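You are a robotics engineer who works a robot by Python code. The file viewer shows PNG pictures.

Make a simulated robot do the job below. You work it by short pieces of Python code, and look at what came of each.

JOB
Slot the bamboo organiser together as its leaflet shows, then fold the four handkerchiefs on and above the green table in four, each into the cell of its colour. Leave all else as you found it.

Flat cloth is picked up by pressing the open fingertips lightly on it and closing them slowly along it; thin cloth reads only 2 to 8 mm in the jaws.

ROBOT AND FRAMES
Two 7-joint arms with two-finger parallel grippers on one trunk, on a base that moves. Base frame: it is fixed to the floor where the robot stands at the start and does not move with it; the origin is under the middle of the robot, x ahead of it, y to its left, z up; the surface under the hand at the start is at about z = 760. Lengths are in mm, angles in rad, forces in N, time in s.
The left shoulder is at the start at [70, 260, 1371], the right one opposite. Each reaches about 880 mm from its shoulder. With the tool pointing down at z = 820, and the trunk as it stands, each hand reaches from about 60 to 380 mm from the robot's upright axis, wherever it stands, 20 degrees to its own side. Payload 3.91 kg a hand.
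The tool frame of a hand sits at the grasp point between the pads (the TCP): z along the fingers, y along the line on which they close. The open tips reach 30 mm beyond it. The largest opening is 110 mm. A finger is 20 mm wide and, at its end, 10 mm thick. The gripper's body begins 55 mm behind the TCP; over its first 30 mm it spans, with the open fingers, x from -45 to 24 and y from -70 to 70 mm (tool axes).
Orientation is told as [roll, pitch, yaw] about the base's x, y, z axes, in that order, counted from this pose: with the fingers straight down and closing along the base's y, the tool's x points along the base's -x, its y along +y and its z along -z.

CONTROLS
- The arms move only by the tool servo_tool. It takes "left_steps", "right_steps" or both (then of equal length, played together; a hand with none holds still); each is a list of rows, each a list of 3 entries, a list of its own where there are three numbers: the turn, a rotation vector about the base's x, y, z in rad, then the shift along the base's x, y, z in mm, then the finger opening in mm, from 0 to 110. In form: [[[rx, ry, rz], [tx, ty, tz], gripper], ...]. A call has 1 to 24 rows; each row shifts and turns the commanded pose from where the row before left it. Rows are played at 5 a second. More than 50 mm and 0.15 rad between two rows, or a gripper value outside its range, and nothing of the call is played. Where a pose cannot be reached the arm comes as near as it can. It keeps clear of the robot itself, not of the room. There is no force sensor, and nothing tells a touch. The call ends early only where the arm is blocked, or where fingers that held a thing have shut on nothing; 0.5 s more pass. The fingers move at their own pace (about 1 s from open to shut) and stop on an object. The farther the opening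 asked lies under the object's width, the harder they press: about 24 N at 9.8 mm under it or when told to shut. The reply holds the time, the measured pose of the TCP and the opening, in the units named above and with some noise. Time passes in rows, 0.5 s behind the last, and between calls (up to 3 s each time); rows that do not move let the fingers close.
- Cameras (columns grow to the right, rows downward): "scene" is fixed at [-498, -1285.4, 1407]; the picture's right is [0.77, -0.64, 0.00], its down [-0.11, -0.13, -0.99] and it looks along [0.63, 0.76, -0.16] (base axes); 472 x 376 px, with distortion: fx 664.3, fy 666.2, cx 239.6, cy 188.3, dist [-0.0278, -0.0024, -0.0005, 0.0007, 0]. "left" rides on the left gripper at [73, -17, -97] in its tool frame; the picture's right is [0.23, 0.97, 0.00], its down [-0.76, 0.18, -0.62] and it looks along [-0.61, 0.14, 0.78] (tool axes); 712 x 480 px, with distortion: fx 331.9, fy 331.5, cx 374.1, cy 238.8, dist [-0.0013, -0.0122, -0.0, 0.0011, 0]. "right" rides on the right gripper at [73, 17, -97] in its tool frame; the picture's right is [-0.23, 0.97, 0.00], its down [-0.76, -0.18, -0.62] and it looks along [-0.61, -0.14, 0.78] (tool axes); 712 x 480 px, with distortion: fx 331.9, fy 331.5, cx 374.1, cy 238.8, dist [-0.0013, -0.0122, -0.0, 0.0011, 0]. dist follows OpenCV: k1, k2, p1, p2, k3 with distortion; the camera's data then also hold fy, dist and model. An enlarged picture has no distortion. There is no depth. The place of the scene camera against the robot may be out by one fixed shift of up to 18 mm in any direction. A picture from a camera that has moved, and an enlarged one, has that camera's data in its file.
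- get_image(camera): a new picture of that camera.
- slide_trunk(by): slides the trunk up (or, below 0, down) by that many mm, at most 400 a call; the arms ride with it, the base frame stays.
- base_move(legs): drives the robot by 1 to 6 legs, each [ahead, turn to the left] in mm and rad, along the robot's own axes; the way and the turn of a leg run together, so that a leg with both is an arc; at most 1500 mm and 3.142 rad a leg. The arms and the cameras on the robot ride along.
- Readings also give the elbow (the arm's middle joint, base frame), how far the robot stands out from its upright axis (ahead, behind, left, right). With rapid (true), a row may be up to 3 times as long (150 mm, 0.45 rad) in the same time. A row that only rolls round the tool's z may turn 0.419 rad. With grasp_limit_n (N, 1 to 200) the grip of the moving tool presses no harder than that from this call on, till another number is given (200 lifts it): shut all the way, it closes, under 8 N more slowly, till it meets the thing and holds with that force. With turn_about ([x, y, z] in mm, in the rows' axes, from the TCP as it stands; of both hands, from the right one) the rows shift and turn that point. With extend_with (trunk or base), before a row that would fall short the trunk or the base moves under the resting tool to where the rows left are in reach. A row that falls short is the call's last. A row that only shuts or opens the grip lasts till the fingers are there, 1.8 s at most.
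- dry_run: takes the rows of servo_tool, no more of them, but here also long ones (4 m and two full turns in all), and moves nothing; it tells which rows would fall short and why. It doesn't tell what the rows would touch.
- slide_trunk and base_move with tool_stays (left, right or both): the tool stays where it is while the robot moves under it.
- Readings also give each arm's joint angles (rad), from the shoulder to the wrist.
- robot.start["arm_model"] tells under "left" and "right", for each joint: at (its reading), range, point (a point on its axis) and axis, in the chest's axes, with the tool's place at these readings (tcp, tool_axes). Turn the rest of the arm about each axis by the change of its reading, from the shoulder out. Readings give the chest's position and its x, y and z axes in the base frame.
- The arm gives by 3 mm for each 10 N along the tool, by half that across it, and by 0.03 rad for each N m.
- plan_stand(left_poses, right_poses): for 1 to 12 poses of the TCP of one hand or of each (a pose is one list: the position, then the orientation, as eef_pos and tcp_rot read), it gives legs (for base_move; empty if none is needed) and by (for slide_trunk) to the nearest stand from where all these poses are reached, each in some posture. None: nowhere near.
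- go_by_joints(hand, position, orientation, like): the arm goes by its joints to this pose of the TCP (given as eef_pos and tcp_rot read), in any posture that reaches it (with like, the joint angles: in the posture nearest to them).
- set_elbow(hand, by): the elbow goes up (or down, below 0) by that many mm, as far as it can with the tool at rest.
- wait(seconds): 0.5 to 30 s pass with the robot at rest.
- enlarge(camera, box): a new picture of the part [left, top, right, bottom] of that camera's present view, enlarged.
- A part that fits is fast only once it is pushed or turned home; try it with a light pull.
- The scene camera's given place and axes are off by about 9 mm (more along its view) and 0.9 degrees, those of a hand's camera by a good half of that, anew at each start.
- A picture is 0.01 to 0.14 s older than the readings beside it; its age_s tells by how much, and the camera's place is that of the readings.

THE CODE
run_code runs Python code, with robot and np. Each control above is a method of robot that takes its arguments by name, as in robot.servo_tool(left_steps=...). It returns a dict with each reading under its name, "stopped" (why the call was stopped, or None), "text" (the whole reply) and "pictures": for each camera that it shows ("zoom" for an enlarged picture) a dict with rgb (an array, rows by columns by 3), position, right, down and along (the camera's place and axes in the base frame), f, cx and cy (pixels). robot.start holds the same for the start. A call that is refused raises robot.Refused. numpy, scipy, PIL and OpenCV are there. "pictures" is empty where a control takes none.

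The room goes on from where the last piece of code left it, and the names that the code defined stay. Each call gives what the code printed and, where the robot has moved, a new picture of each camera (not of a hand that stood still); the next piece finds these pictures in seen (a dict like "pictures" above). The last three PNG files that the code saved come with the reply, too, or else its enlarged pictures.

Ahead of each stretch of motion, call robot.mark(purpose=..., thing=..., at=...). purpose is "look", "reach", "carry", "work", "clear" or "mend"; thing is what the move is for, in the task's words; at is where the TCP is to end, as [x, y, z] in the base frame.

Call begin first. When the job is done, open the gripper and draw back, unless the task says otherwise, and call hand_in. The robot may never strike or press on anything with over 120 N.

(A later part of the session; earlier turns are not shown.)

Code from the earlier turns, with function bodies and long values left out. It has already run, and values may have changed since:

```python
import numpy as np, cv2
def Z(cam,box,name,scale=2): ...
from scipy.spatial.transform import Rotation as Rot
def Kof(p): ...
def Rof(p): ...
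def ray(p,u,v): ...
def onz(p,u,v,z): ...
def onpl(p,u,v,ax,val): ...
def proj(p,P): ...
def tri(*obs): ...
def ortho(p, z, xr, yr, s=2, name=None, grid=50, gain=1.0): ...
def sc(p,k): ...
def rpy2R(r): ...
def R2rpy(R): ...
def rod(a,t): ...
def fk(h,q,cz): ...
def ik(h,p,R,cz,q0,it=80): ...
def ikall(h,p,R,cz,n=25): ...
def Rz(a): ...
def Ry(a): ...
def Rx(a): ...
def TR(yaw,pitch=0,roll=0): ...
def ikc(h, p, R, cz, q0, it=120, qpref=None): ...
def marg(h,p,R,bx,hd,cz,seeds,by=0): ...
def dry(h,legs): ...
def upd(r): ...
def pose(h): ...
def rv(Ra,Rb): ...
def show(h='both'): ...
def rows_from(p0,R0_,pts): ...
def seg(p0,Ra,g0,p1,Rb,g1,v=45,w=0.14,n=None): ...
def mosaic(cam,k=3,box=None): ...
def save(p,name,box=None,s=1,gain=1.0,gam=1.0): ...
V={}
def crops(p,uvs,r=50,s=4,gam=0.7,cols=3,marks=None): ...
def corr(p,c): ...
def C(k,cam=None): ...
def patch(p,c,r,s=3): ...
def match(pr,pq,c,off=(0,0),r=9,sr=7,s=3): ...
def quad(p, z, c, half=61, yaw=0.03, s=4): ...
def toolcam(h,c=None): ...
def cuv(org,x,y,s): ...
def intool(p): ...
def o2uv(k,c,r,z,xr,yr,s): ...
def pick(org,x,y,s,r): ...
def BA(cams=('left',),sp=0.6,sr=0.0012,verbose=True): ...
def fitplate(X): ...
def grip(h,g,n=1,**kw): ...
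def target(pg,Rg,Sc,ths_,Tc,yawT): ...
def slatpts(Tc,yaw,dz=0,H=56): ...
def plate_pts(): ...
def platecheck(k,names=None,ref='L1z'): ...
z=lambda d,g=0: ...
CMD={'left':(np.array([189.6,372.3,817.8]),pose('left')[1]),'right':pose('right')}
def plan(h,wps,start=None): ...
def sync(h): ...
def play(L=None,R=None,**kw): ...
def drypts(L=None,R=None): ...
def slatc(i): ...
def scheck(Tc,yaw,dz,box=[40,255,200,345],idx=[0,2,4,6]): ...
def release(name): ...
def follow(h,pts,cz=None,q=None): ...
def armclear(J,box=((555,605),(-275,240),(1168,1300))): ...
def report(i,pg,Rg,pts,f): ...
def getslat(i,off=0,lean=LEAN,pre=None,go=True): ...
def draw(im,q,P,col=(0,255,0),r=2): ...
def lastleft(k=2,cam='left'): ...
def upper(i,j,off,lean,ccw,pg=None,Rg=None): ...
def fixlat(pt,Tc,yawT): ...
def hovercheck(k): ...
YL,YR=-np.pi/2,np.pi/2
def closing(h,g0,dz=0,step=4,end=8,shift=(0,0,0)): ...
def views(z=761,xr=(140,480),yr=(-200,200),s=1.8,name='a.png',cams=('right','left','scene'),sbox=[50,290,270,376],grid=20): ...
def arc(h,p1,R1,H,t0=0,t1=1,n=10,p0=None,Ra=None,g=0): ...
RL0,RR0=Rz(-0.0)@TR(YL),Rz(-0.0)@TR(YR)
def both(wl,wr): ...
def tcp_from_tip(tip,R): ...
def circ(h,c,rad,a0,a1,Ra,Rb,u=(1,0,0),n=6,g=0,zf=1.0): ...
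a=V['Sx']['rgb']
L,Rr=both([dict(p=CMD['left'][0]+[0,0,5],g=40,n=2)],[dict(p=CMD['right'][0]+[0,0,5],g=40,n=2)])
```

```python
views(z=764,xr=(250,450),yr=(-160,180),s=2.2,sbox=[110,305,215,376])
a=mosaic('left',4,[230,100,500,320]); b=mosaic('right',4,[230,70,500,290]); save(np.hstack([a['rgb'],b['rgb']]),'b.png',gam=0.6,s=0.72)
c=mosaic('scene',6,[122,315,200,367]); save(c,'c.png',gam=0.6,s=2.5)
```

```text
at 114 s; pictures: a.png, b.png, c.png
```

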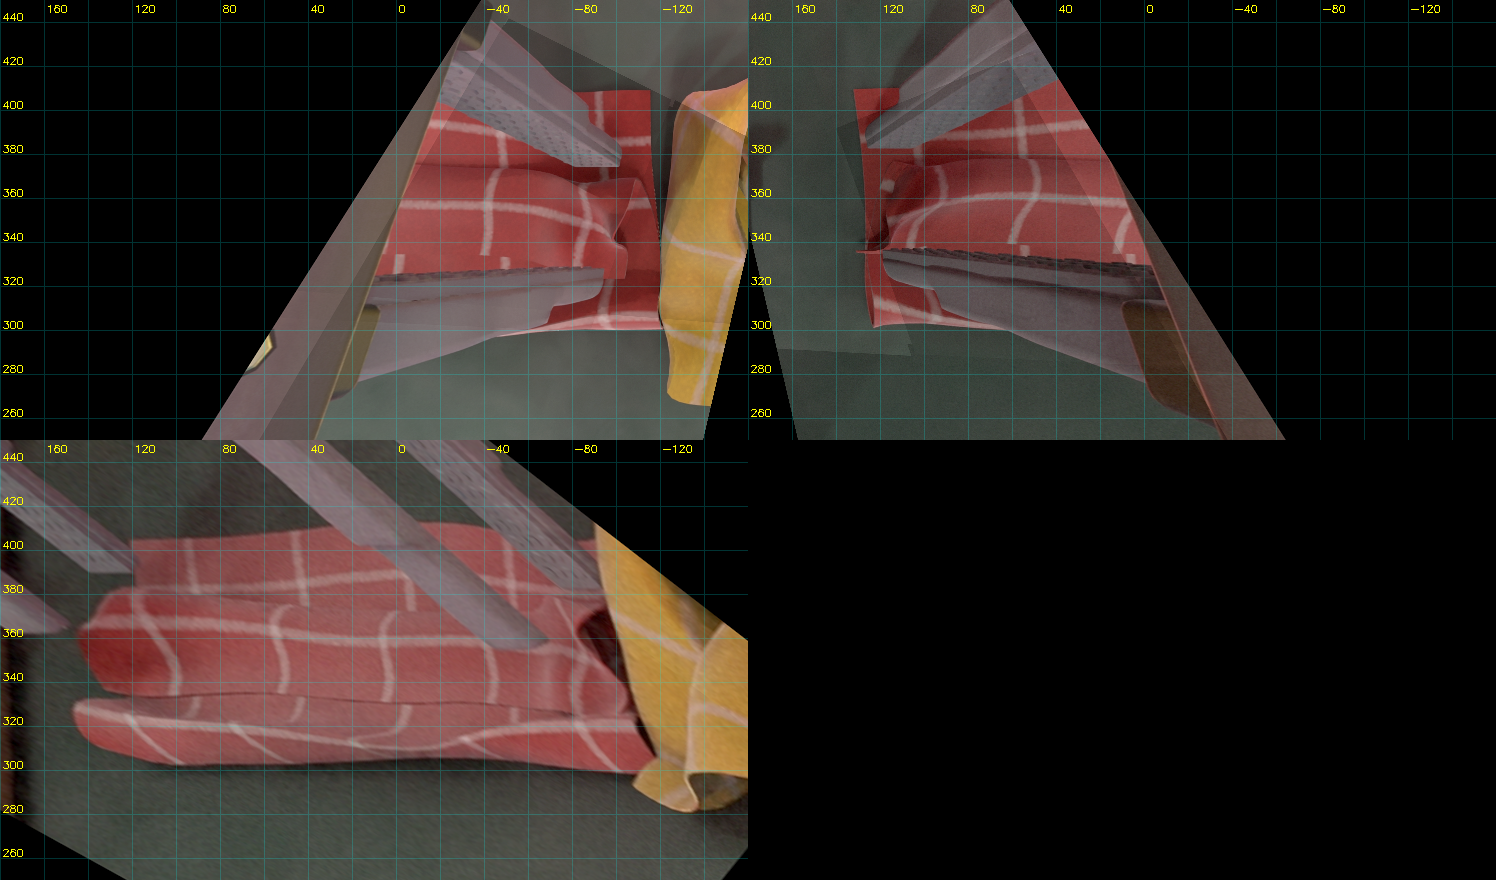

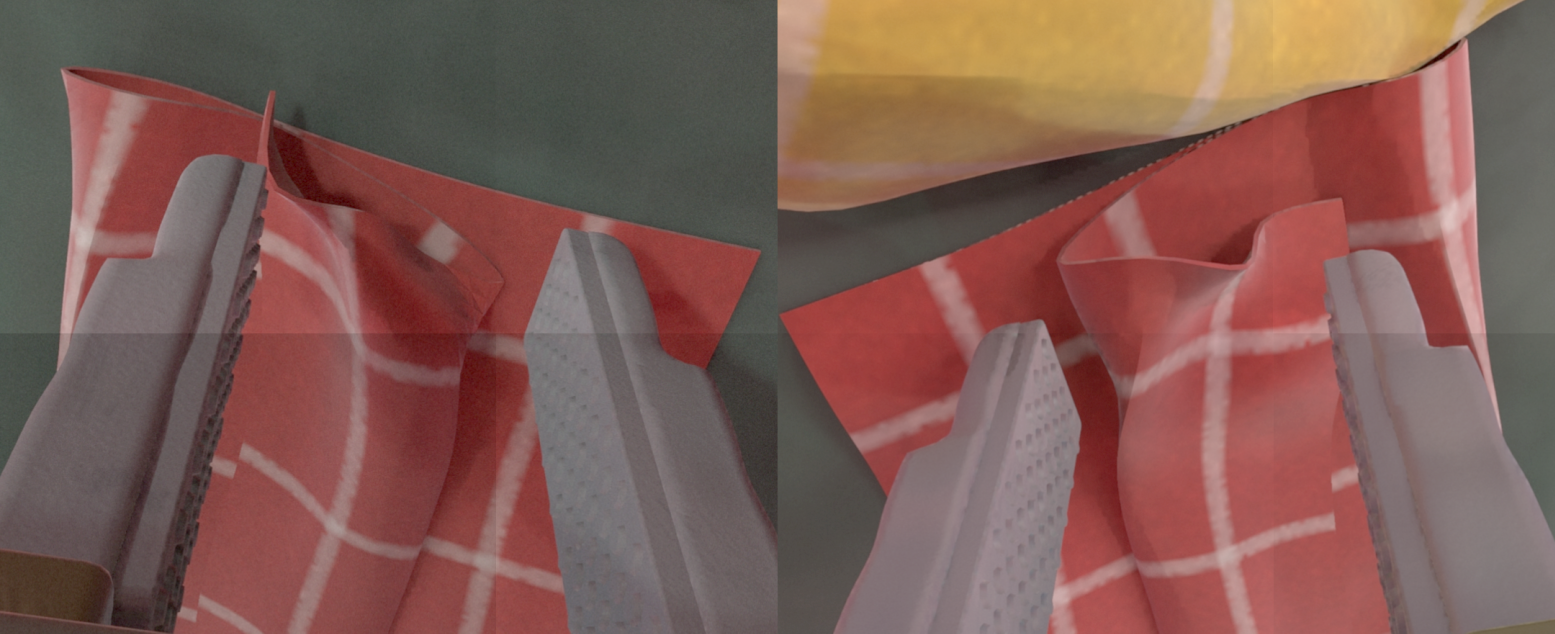

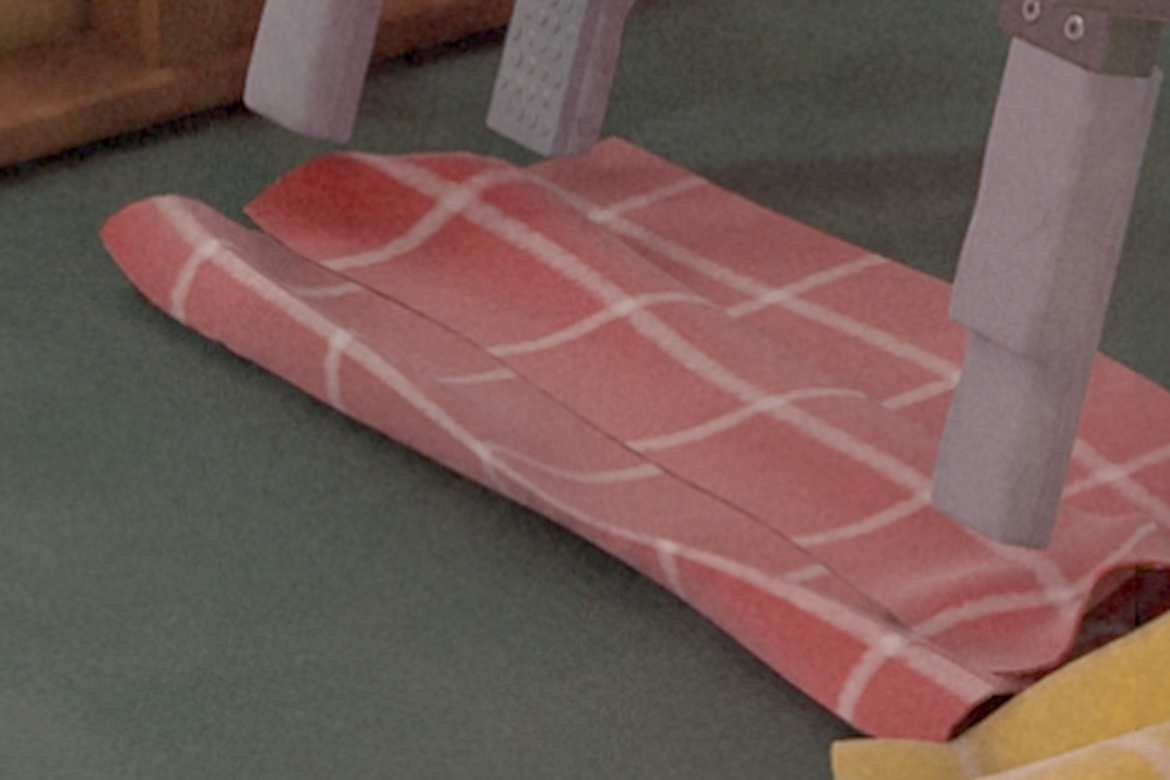

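```python
G0=20
pL=np.array([397.5,119,790]); pR=np.array([397,-100,790])
robot.mark(purpose='mend',thing='red handkerchief, first fold',at=pL.tolist())
L,Rr=both([dict(p=CMD['left'][0]+[3,0,16],n=1),dict(p=pL+[0,0,26],R=RL0,g=G0,n=3),dict(p=pL+[0,0,8],n=1),dict(p=pL,n=2)],[dict(p=CMD['right'][0]+[3,0,18],n=1),dict(p=pR+[0,0,28],R=RR0,g=G0,n=3),dict(p=pR+[0,0,8],n=1),dict(p=pR,n=2)])
play(L,Rr)
def tipsview(name='b.png',k=4,box=[260,90,490,250]):
    a=mosaic('left',k,box); b=mosaic('right',k,box); save(np.hstack([a['rgb'],b['rgb']]),name,gam=0.6,s=0.8)
tipsview()
```

```text
left err [0.7 0.2 1.5] [ 0.005  -0.002  -0.0022]
left [398.2 119.2 791.5] [ 0.002  0.005 -1.573] w 19.8 q [ 1.05  0.2  -2.06  1.42 -0.91 -0.42  1.2 ] elb [389.0, 309.9, 1196.0] cz 1395.8 t 116.3
right err [ 0.3 -0.1  1.4] [-0.004   0.005  -0.0018]
right [ 397.3 -100.1  791.4] [0.005 0.004 1.569] w 19.6 q [ 1.04  0.16 -2.05  1.38 -0.93 -0.41  1.22] elb [390.0, -293.0, 1194.0] cz 1395.8 t 116.3
at 116 s; pictures: scene, right, left, b.png
```

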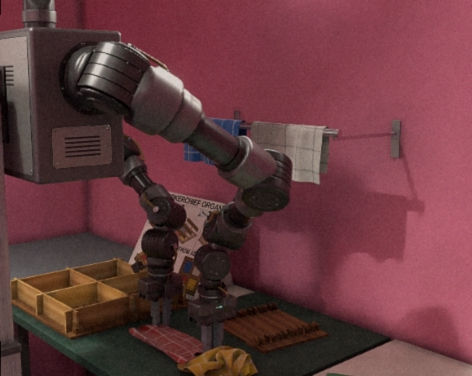

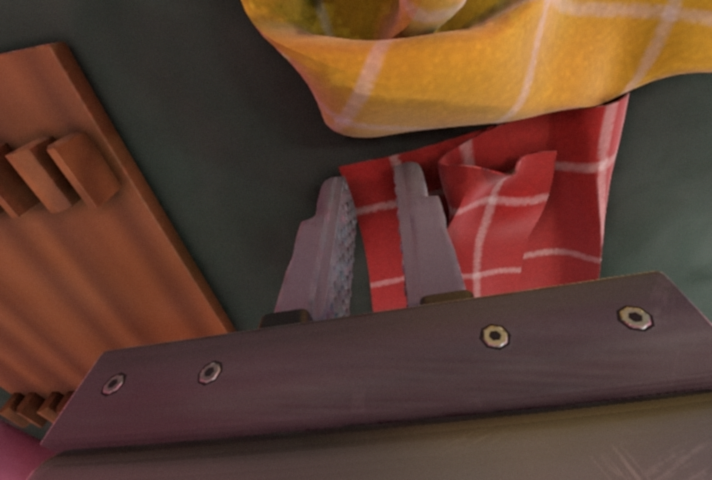

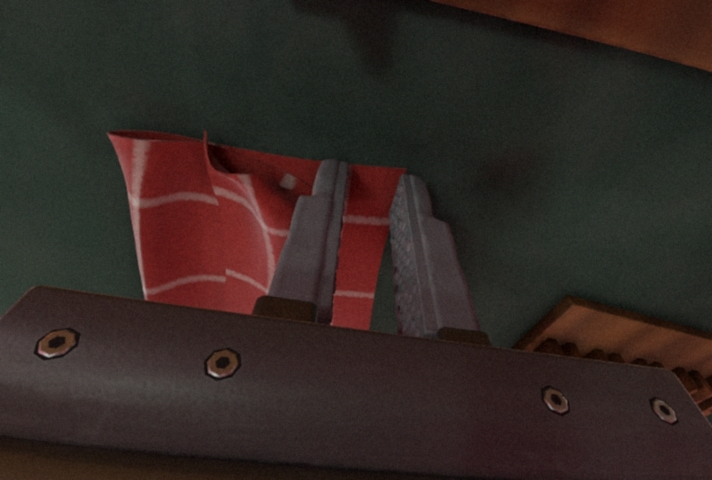

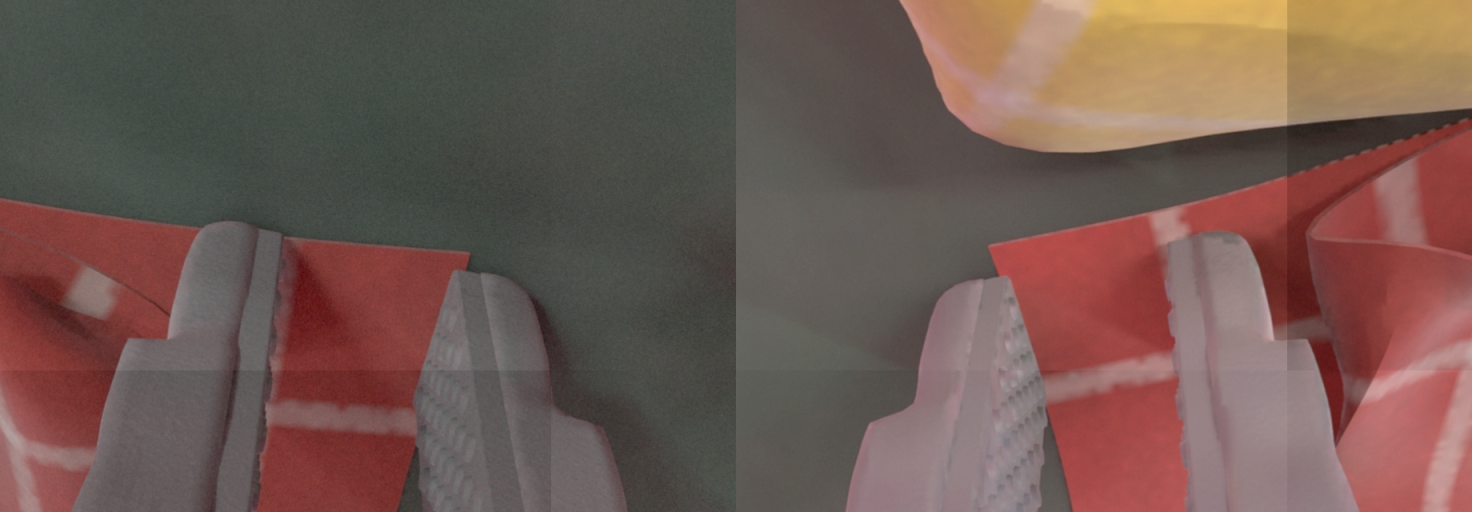

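```python
play(closing('left',20,0.3,end=4),closing('right',20,0.3,end=4)); tipsview()
```

```text
left err [0.3 0.6 1.3] [ 0.003  -0.     -0.0022]
left [397.8 119.6 791.6] [ 0.     0.003 -1.573] w 0.0 q [ 1.05  0.21 -2.06  1.42 -0.91 -0.42  1.2 ] elb [389.0, 311.0, 1196.0] cz 1395.7 t 119.7
right err [-0.4 -0.1  1.3] [-0.004   0.004  -0.0018]
right [ 396.6 -100.1  791.6] [0.004 0.004 1.569] w 0.0 q [ 1.04  0.16 -2.05  1.39 -0.93 -0.41  1.22] elb [390.0, -293.0, 1193.0] cz 1395.7 t 119.7
at 120 s; pictures: scene, right, left, b.png
```

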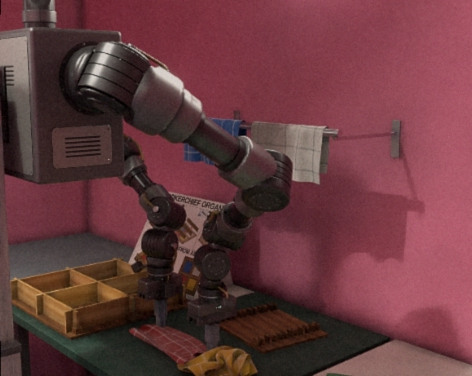

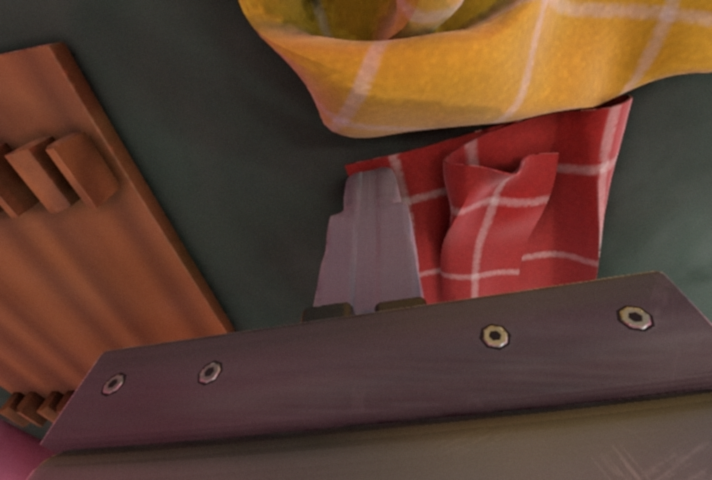

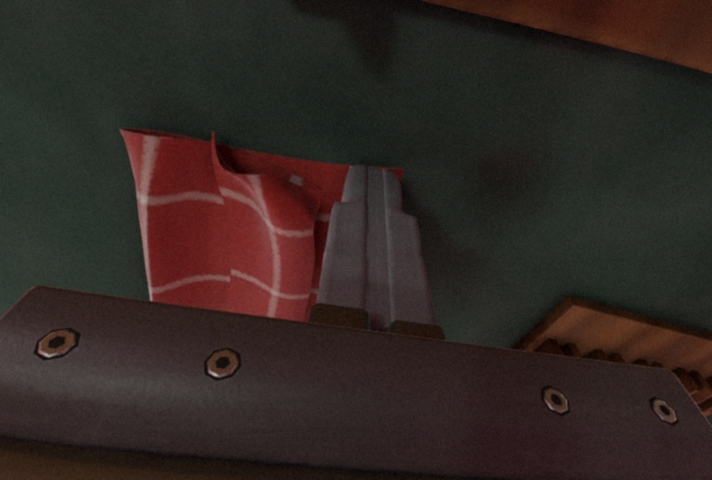

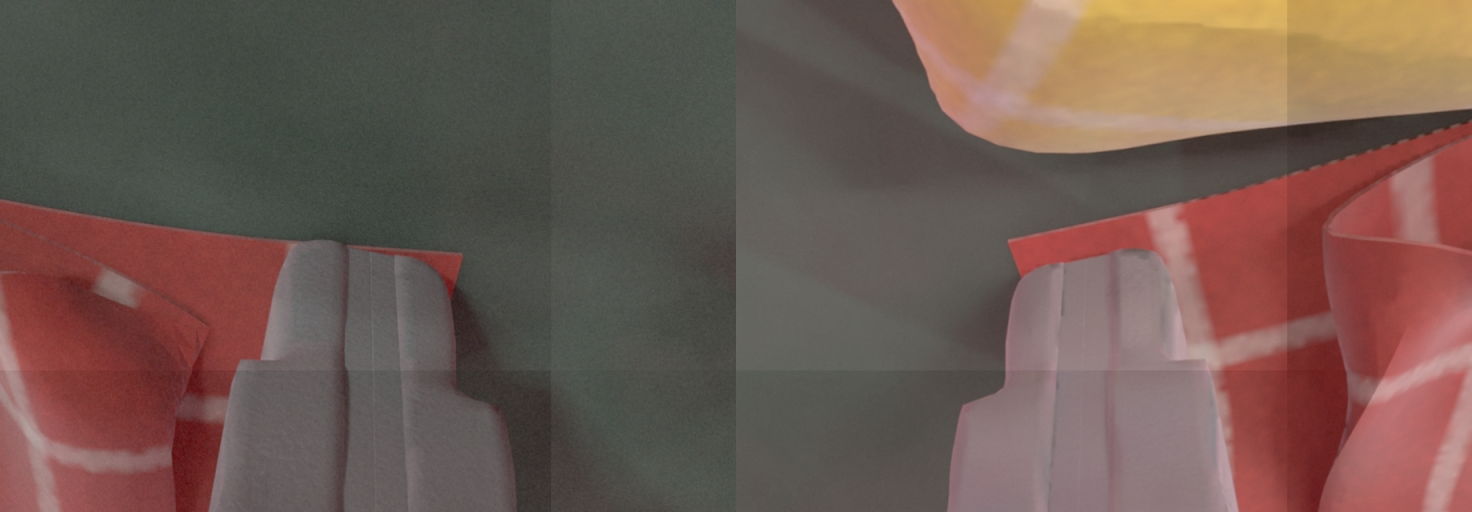

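```python
pL=np.array([387.5,118,789]); pR=np.array([386,-100,789])
L,Rr=both([dict(p=CMD['left'][0]+[0,0,3.5],n=1),dict(p=pL+[0,0,4.8],g=36,n=4),dict(p=pL,n=1)],[dict(p=CMD['right'][0]+[0,0,3.5],n=1),dict(p=pR+[0,0,4.8],g=36,n=4),dict(p=pR,n=1)])
play(L,Rr); tipsview(box=[230,90,520,270])
```

```text
left err [0.5 0.2 3.1] [ 0.002   0.002  -0.0032]
left [388.  118.2 792.1] [-0.002  0.002 -1.574] w 35.8 q [ 1.04  0.21 -2.06  1.45 -0.91 -0.44  1.22] elb [387.0, 313.0, 1194.0] cz 1396.0 t 121.4
right err [-0.4  0.   2.4] [-0.004   0.004  -0.0018]
right [ 385.6 -100.   791.4] [0.004 0.004 1.569] w 36.2 q [ 1.03  0.17 -2.05  1.42 -0.93 -0.44  1.24] elb [387.0, -296.0, 1190.0] cz 1396.0 t 121.4
at 121 s; pictures: scene, right, left, b.png
```

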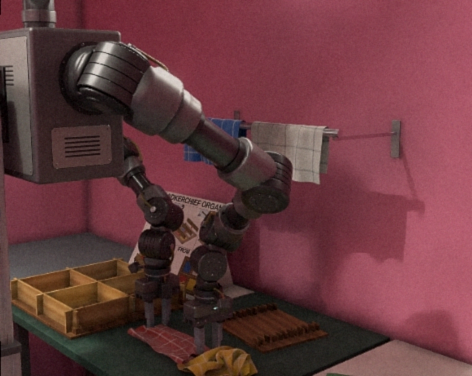

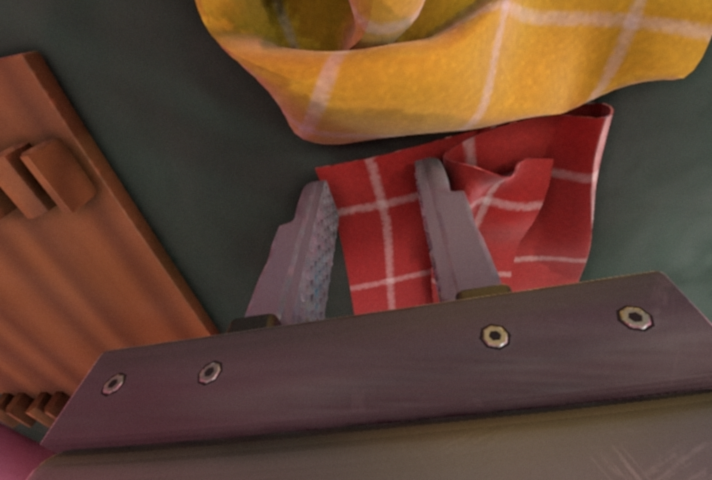

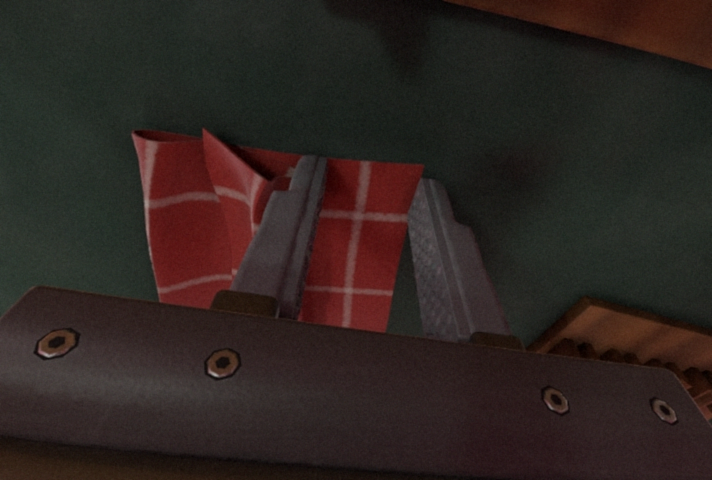

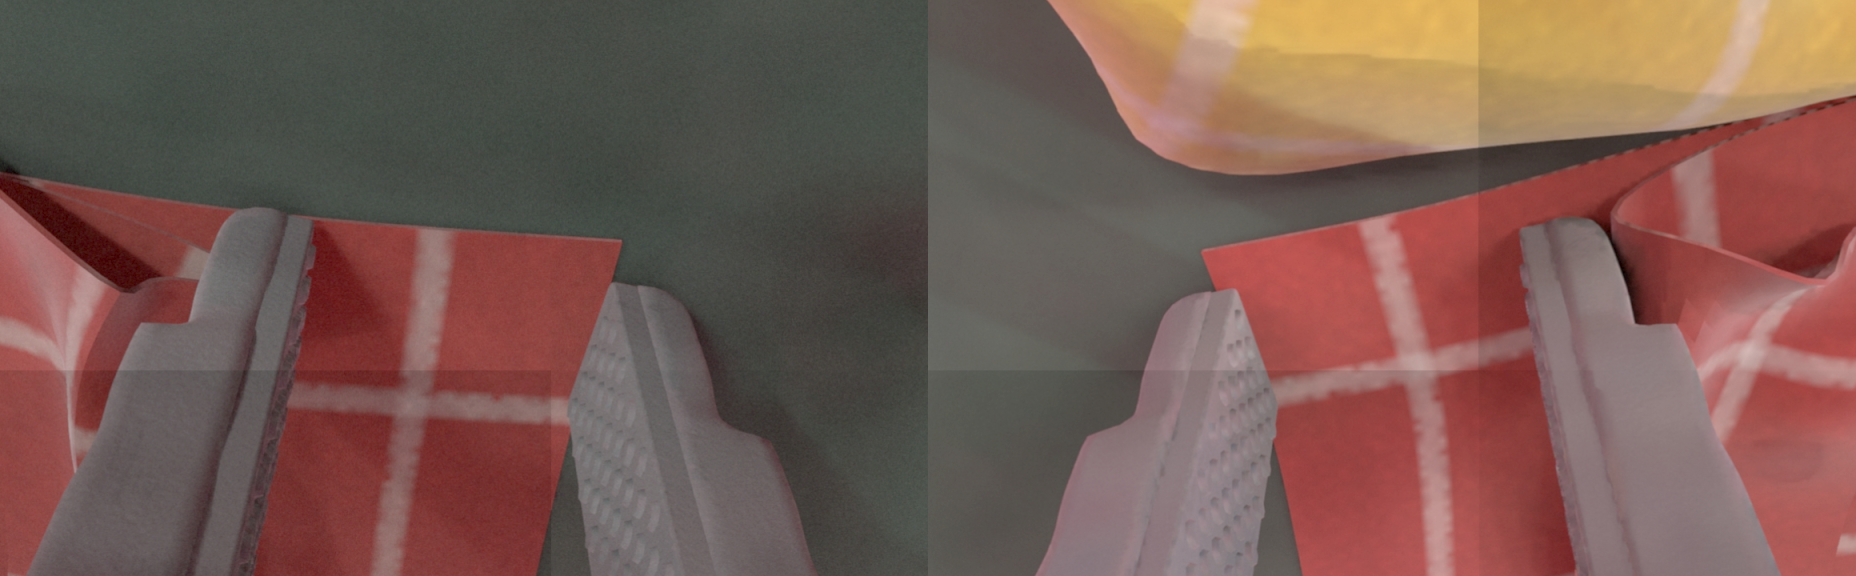

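```python
pL=np.array([382.5,118,788.7]); pR=np.array([384,-100,788.7])
L,Rr=both([dict(p=CMD['left'][0]+[0,0,4.3],n=1),dict(p=pL+[0,0,4.6],n=1),dict(p=pL,n=1),dict(n=1)],[dict(p=CMD['right'][0]+[0,0,4.3],n=1),dict(p=pR+[0,0,4.6],n=1),dict(p=pR,n=1),dict(n=1)])
play(L,Rr)
play(closing('left',36,0.8,end=8),closing('right',36,0.8,end=8)); tipsview(box=[230,90,520,270])
```

```text
left err [-0.2  0.3  3.5] [ 0.003   0.002  -0.0032]
left [382.3 118.3 792.2] [-0.002  0.003 -1.574] w 35.8 q [ 1.04  0.21 -2.06  1.46 -0.92 -0.46  1.22] elb [386.0, 314.0, 1192.0] cz 1396.0 t 122.5
right err [0.  0.  2.6] [-0.003   0.002  -0.0018]
right [ 384.  -100.   791.3] [0.002 0.003 1.569] w 36.2 q [ 1.03  0.17 -2.05  1.42 -0.93 -0.45  1.24] elb [387.0, -296.0, 1190.0] cz 1396.0 t 122.5
left err [-0.4 -0.3  2.7] [ 0.      0.005  -0.0022]
left [382.1 117.7 792.2] [-0.005  0.    -1.573] w 0.0 q [ 1.04  0.21 -2.08  1.46 -0.9  -0.44  1.23] elb [387.0, 312.0, 1195.0] cz 1396.8 t 126.5
right err [-0.7  0.2  1.9] [-0.002   0.     -0.0038]
right [383.3 -99.8 791.4] [0.    0.002 1.567] w 0.0 q [ 1.03  0.17 -2.05  1.43 -0.93 -0.45  1.24] elb [386.0, -297.0, 1190.0] cz 1396.8 t 126.5
at 127 s; pictures: scene, right, left, b.png
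```

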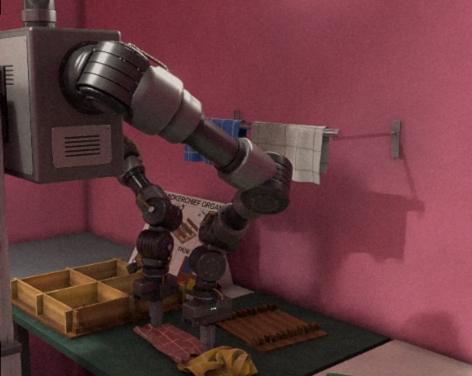

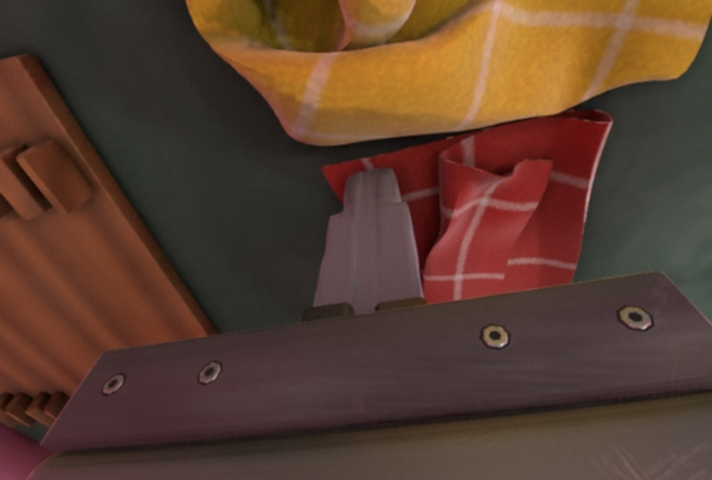

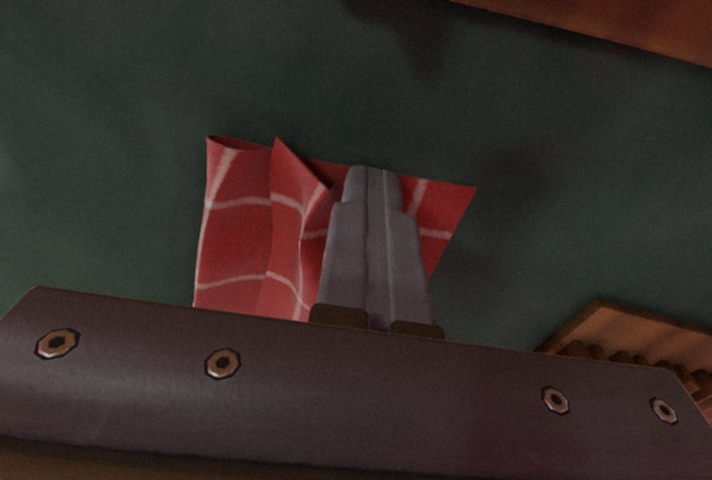

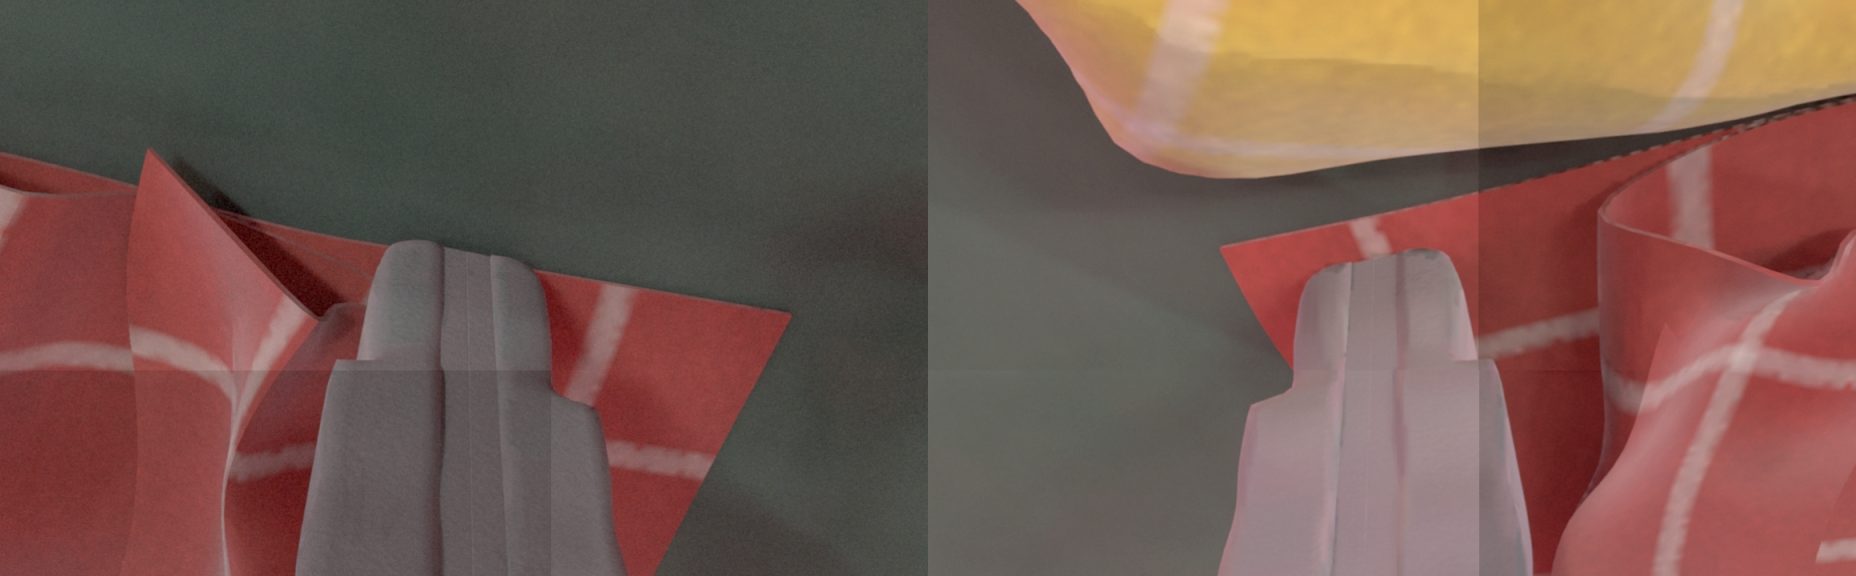

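```python
L,Rr=both([dict(p=CMD['left'][0]+[0,0,22],g=8,n=1),dict(p=[330,108,832],g=40,n=3)],[dict(p=CMD['right'][0]+[0,0,22],g=8,n=1),dict(p=[315,-95,832],g=40,n=3)])
robot.mark(purpose='mend',thing='red handkerchief, first fold',at=[325,108,795])
play(L,Rr)
views(z=770,xr=(250,450),yr=(-160,180),s=2.2,sbox=[110,305,215,376])
tipsview(box=[230,40,520,260])
c=mosaic('scene',6,[122,315,200,367]); save(c,'c.png',gam=0.6,s=2.5); V['Sc']=c
```

```text
left err [-0.2  0.7  1. ] [ 0.005  -0.     -0.0002]
left [329.8 108.7 833. ] [ 0.     0.005 -1.571] w 39.8 q [ 1.06  0.22 -2.05  1.73 -1.06 -0.58  1.48] elb [390.0, 316.0, 1200.0] cz 1396.4 t 127.8
right err [-1.  -0.3  1.2] [-0.     -0.002  -0.0048]
right [314.  -95.3 833.2] [-0.002  0.     1.566] w 40.2 q [ 1.03  0.19 -2.04  1.75 -1.09 -0.62  1.54] elb [387.0, -304.0, 1192.0] cz 1396.4 t 127.8
at 128 s; pictures: scene, right, left, a.png, b.png, c.png
```

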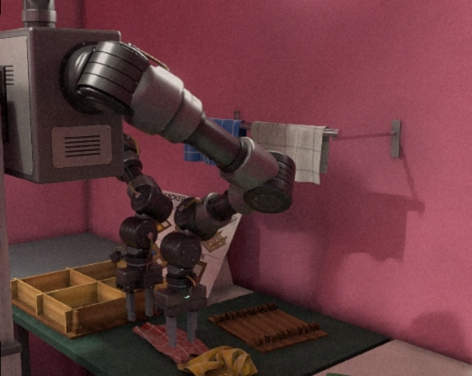

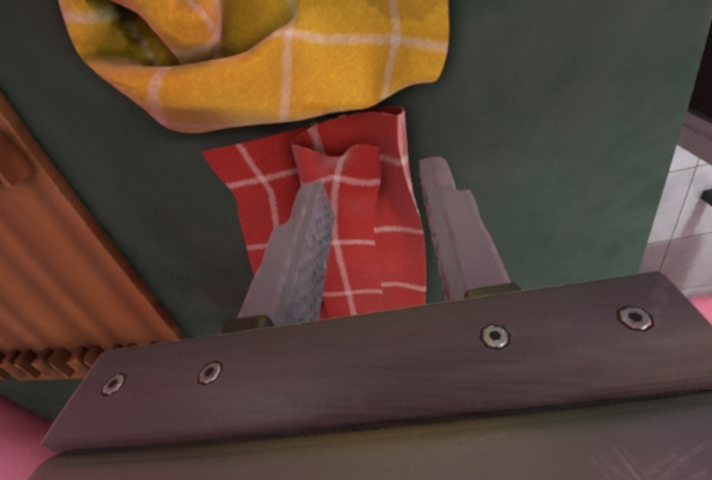

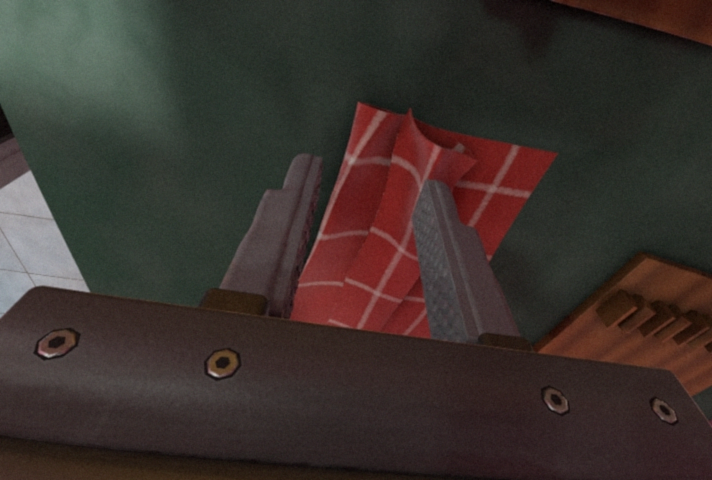

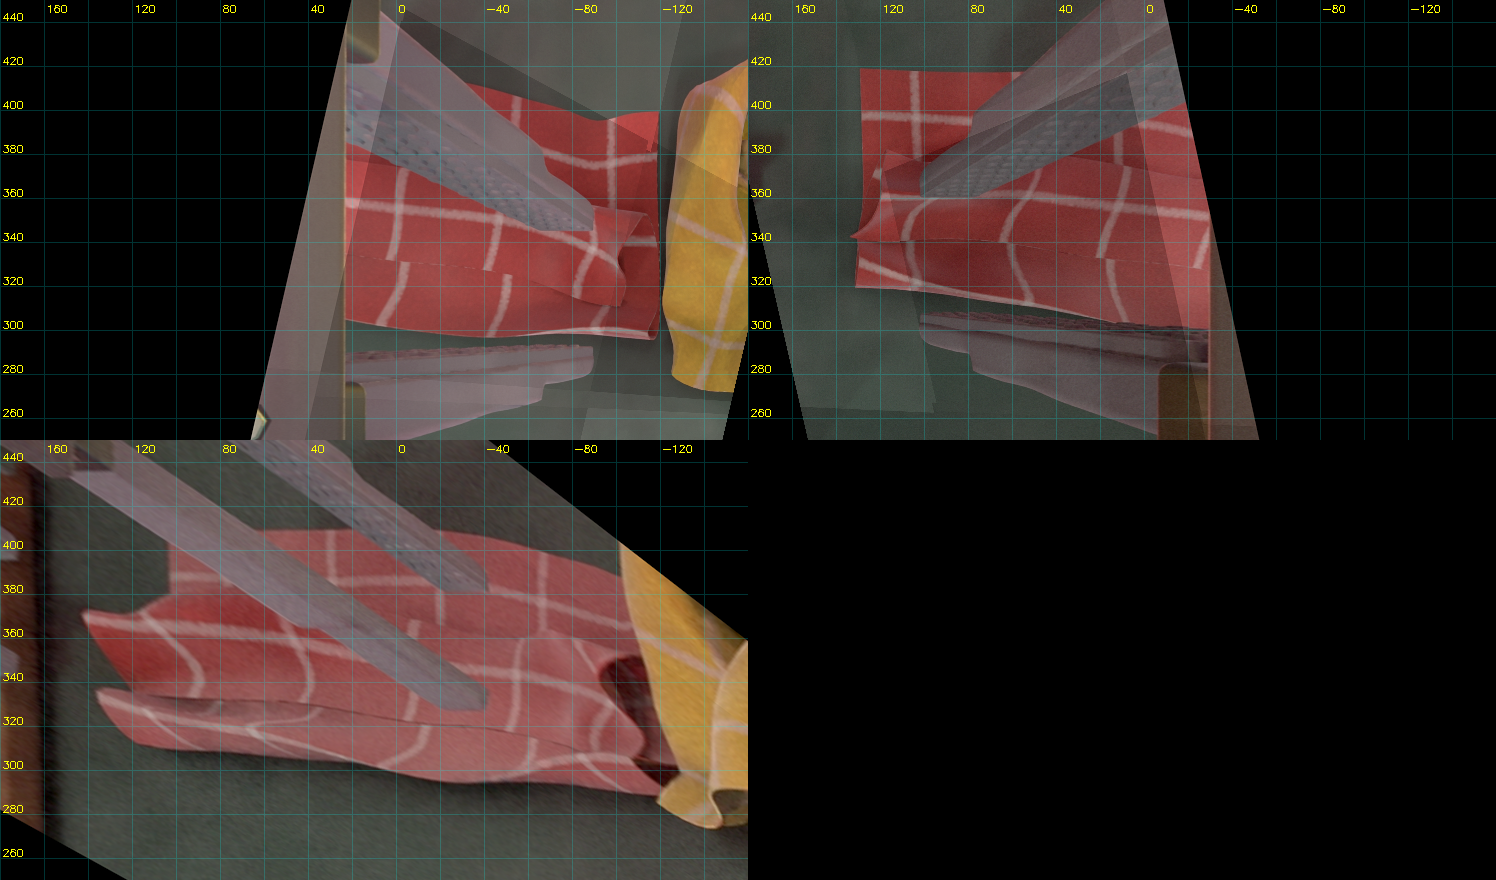

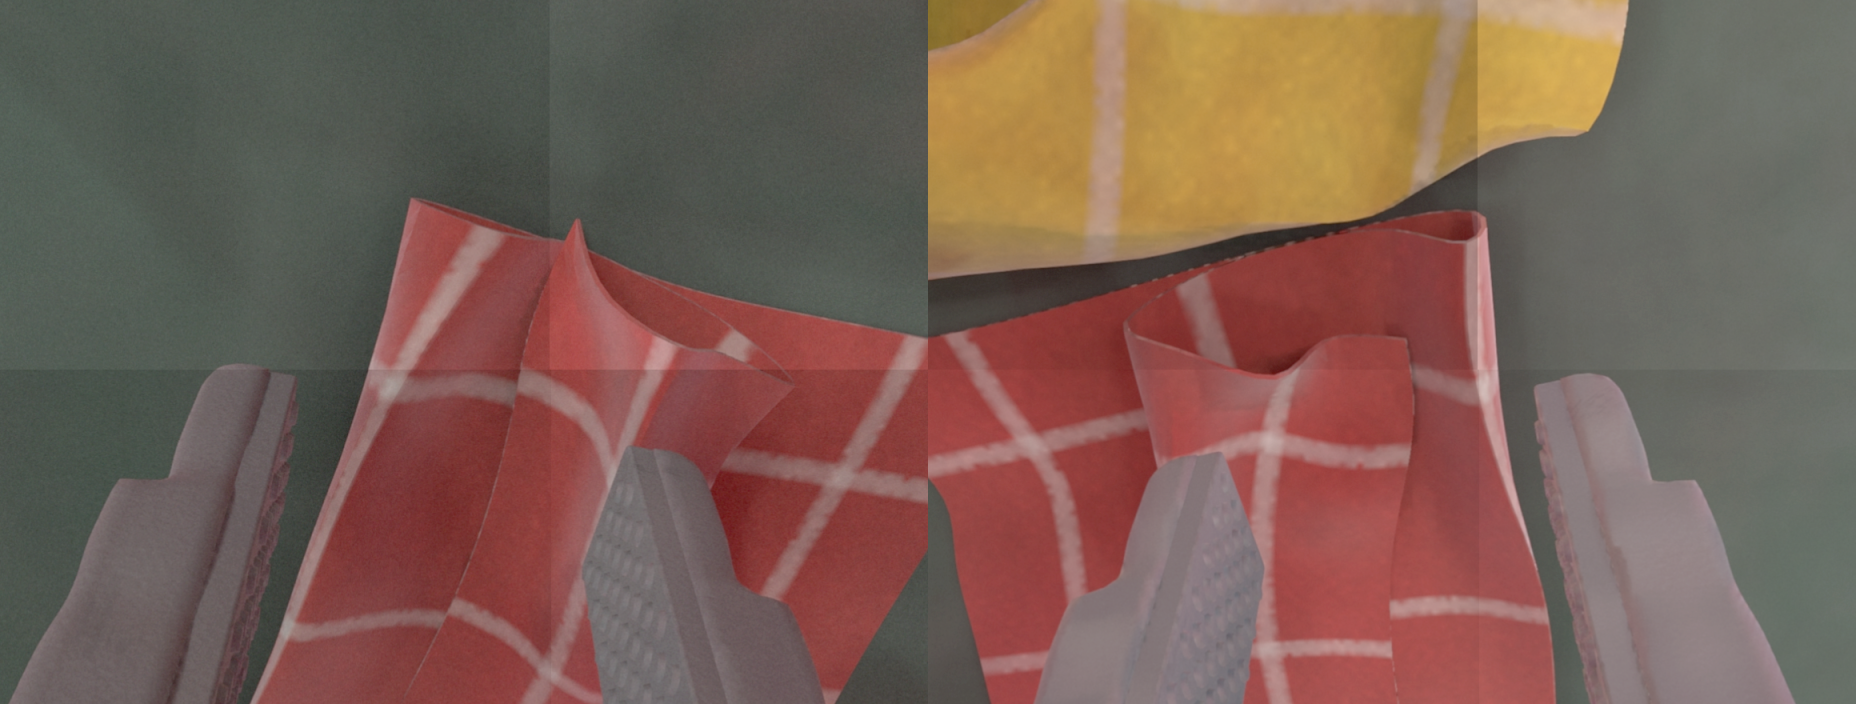

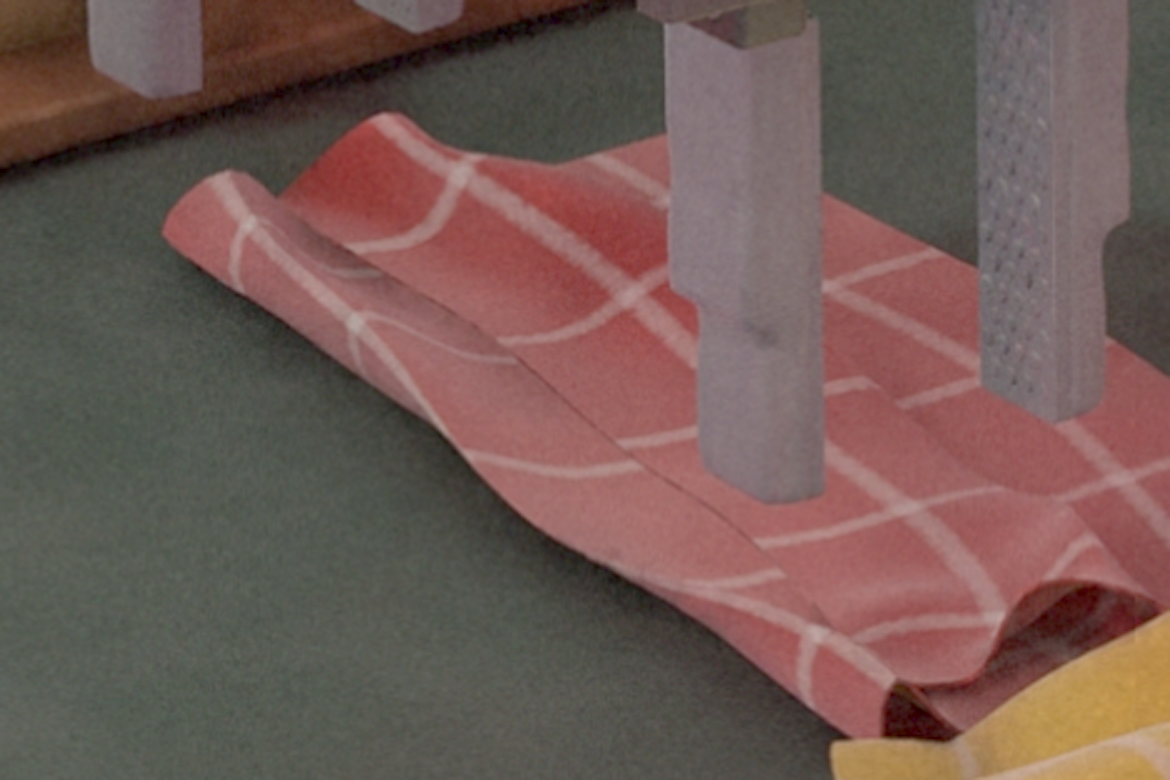

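```python
pL=np.array([321,101,793]); pR=np.array([301,-82,793])
RL1,RR1=Rz(-0.11)@RL0,RR0
L,Rr=both([dict(p=pL+[0,0,22],R=RL1,g=26,n=2),dict(p=pL+[0,0,8],n=1),dict(p=pL,n=2)],[dict(p=pR+[0,0,22],R=RR1,g=26,n=2),dict(p=pR+[0,0,8],n=1),dict(p=pR,n=2)])
play(L,Rr); tipsview('a.png',box=[260,70,490,250])
play(closing('left',26,0,end=6,shift=(11,-1,0)),closing('right',26,0,end=6,shift=(11,0,0))); tipsview(box=[260,70,490,250])
```

```text
left err [-0.2  0.2  0.5] [ 0.0072  0.0012 -0.0002]
left [320.8 101.2 793.5] [-0.002  0.007 -1.681] w 25.8 q [ 1.    0.17 -2.11  1.61 -0.95 -0.58  1.29] elb [379.0, 300.0, 1180.0] cz 1396.7 t 129.3
right err [-0.4 -0.2  0.9] [ 0.     -0.     -0.0048]
right [300.6 -82.2 793.9] [0.    0.    1.566] w 26.2 q [ 0.96  0.14 -2.09  1.62 -0.99 -0.63  1.46] elb [372.0, -286.0, 1168.0] cz 1396.7 t 129.3
left err [0.  0.5 0.3] [ 0.0025 -0.0043 -0.0002]
left [332.  100.5 793.3] [ 0.004  0.003 -1.681] w 1.9 q [ 1.01  0.17 -2.1   1.58 -0.94 -0.56  1.26] elb [381.0, 299.9, 1183.0] cz 1396.7 t 130.9
right err [-0.4  0.   0.4] [ 0.     -0.     -0.0048]
right [311.6 -82.  793.4] [0.    0.    1.566] w 1.9 q [ 0.97  0.14 -2.08  1.59 -0.98 -0.6   1.43] elb [374.0, -286.0, 1171.0] cz 1396.7 t 130.9
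at 131 s; pictures: scene, right, left, a.png, b.png
```

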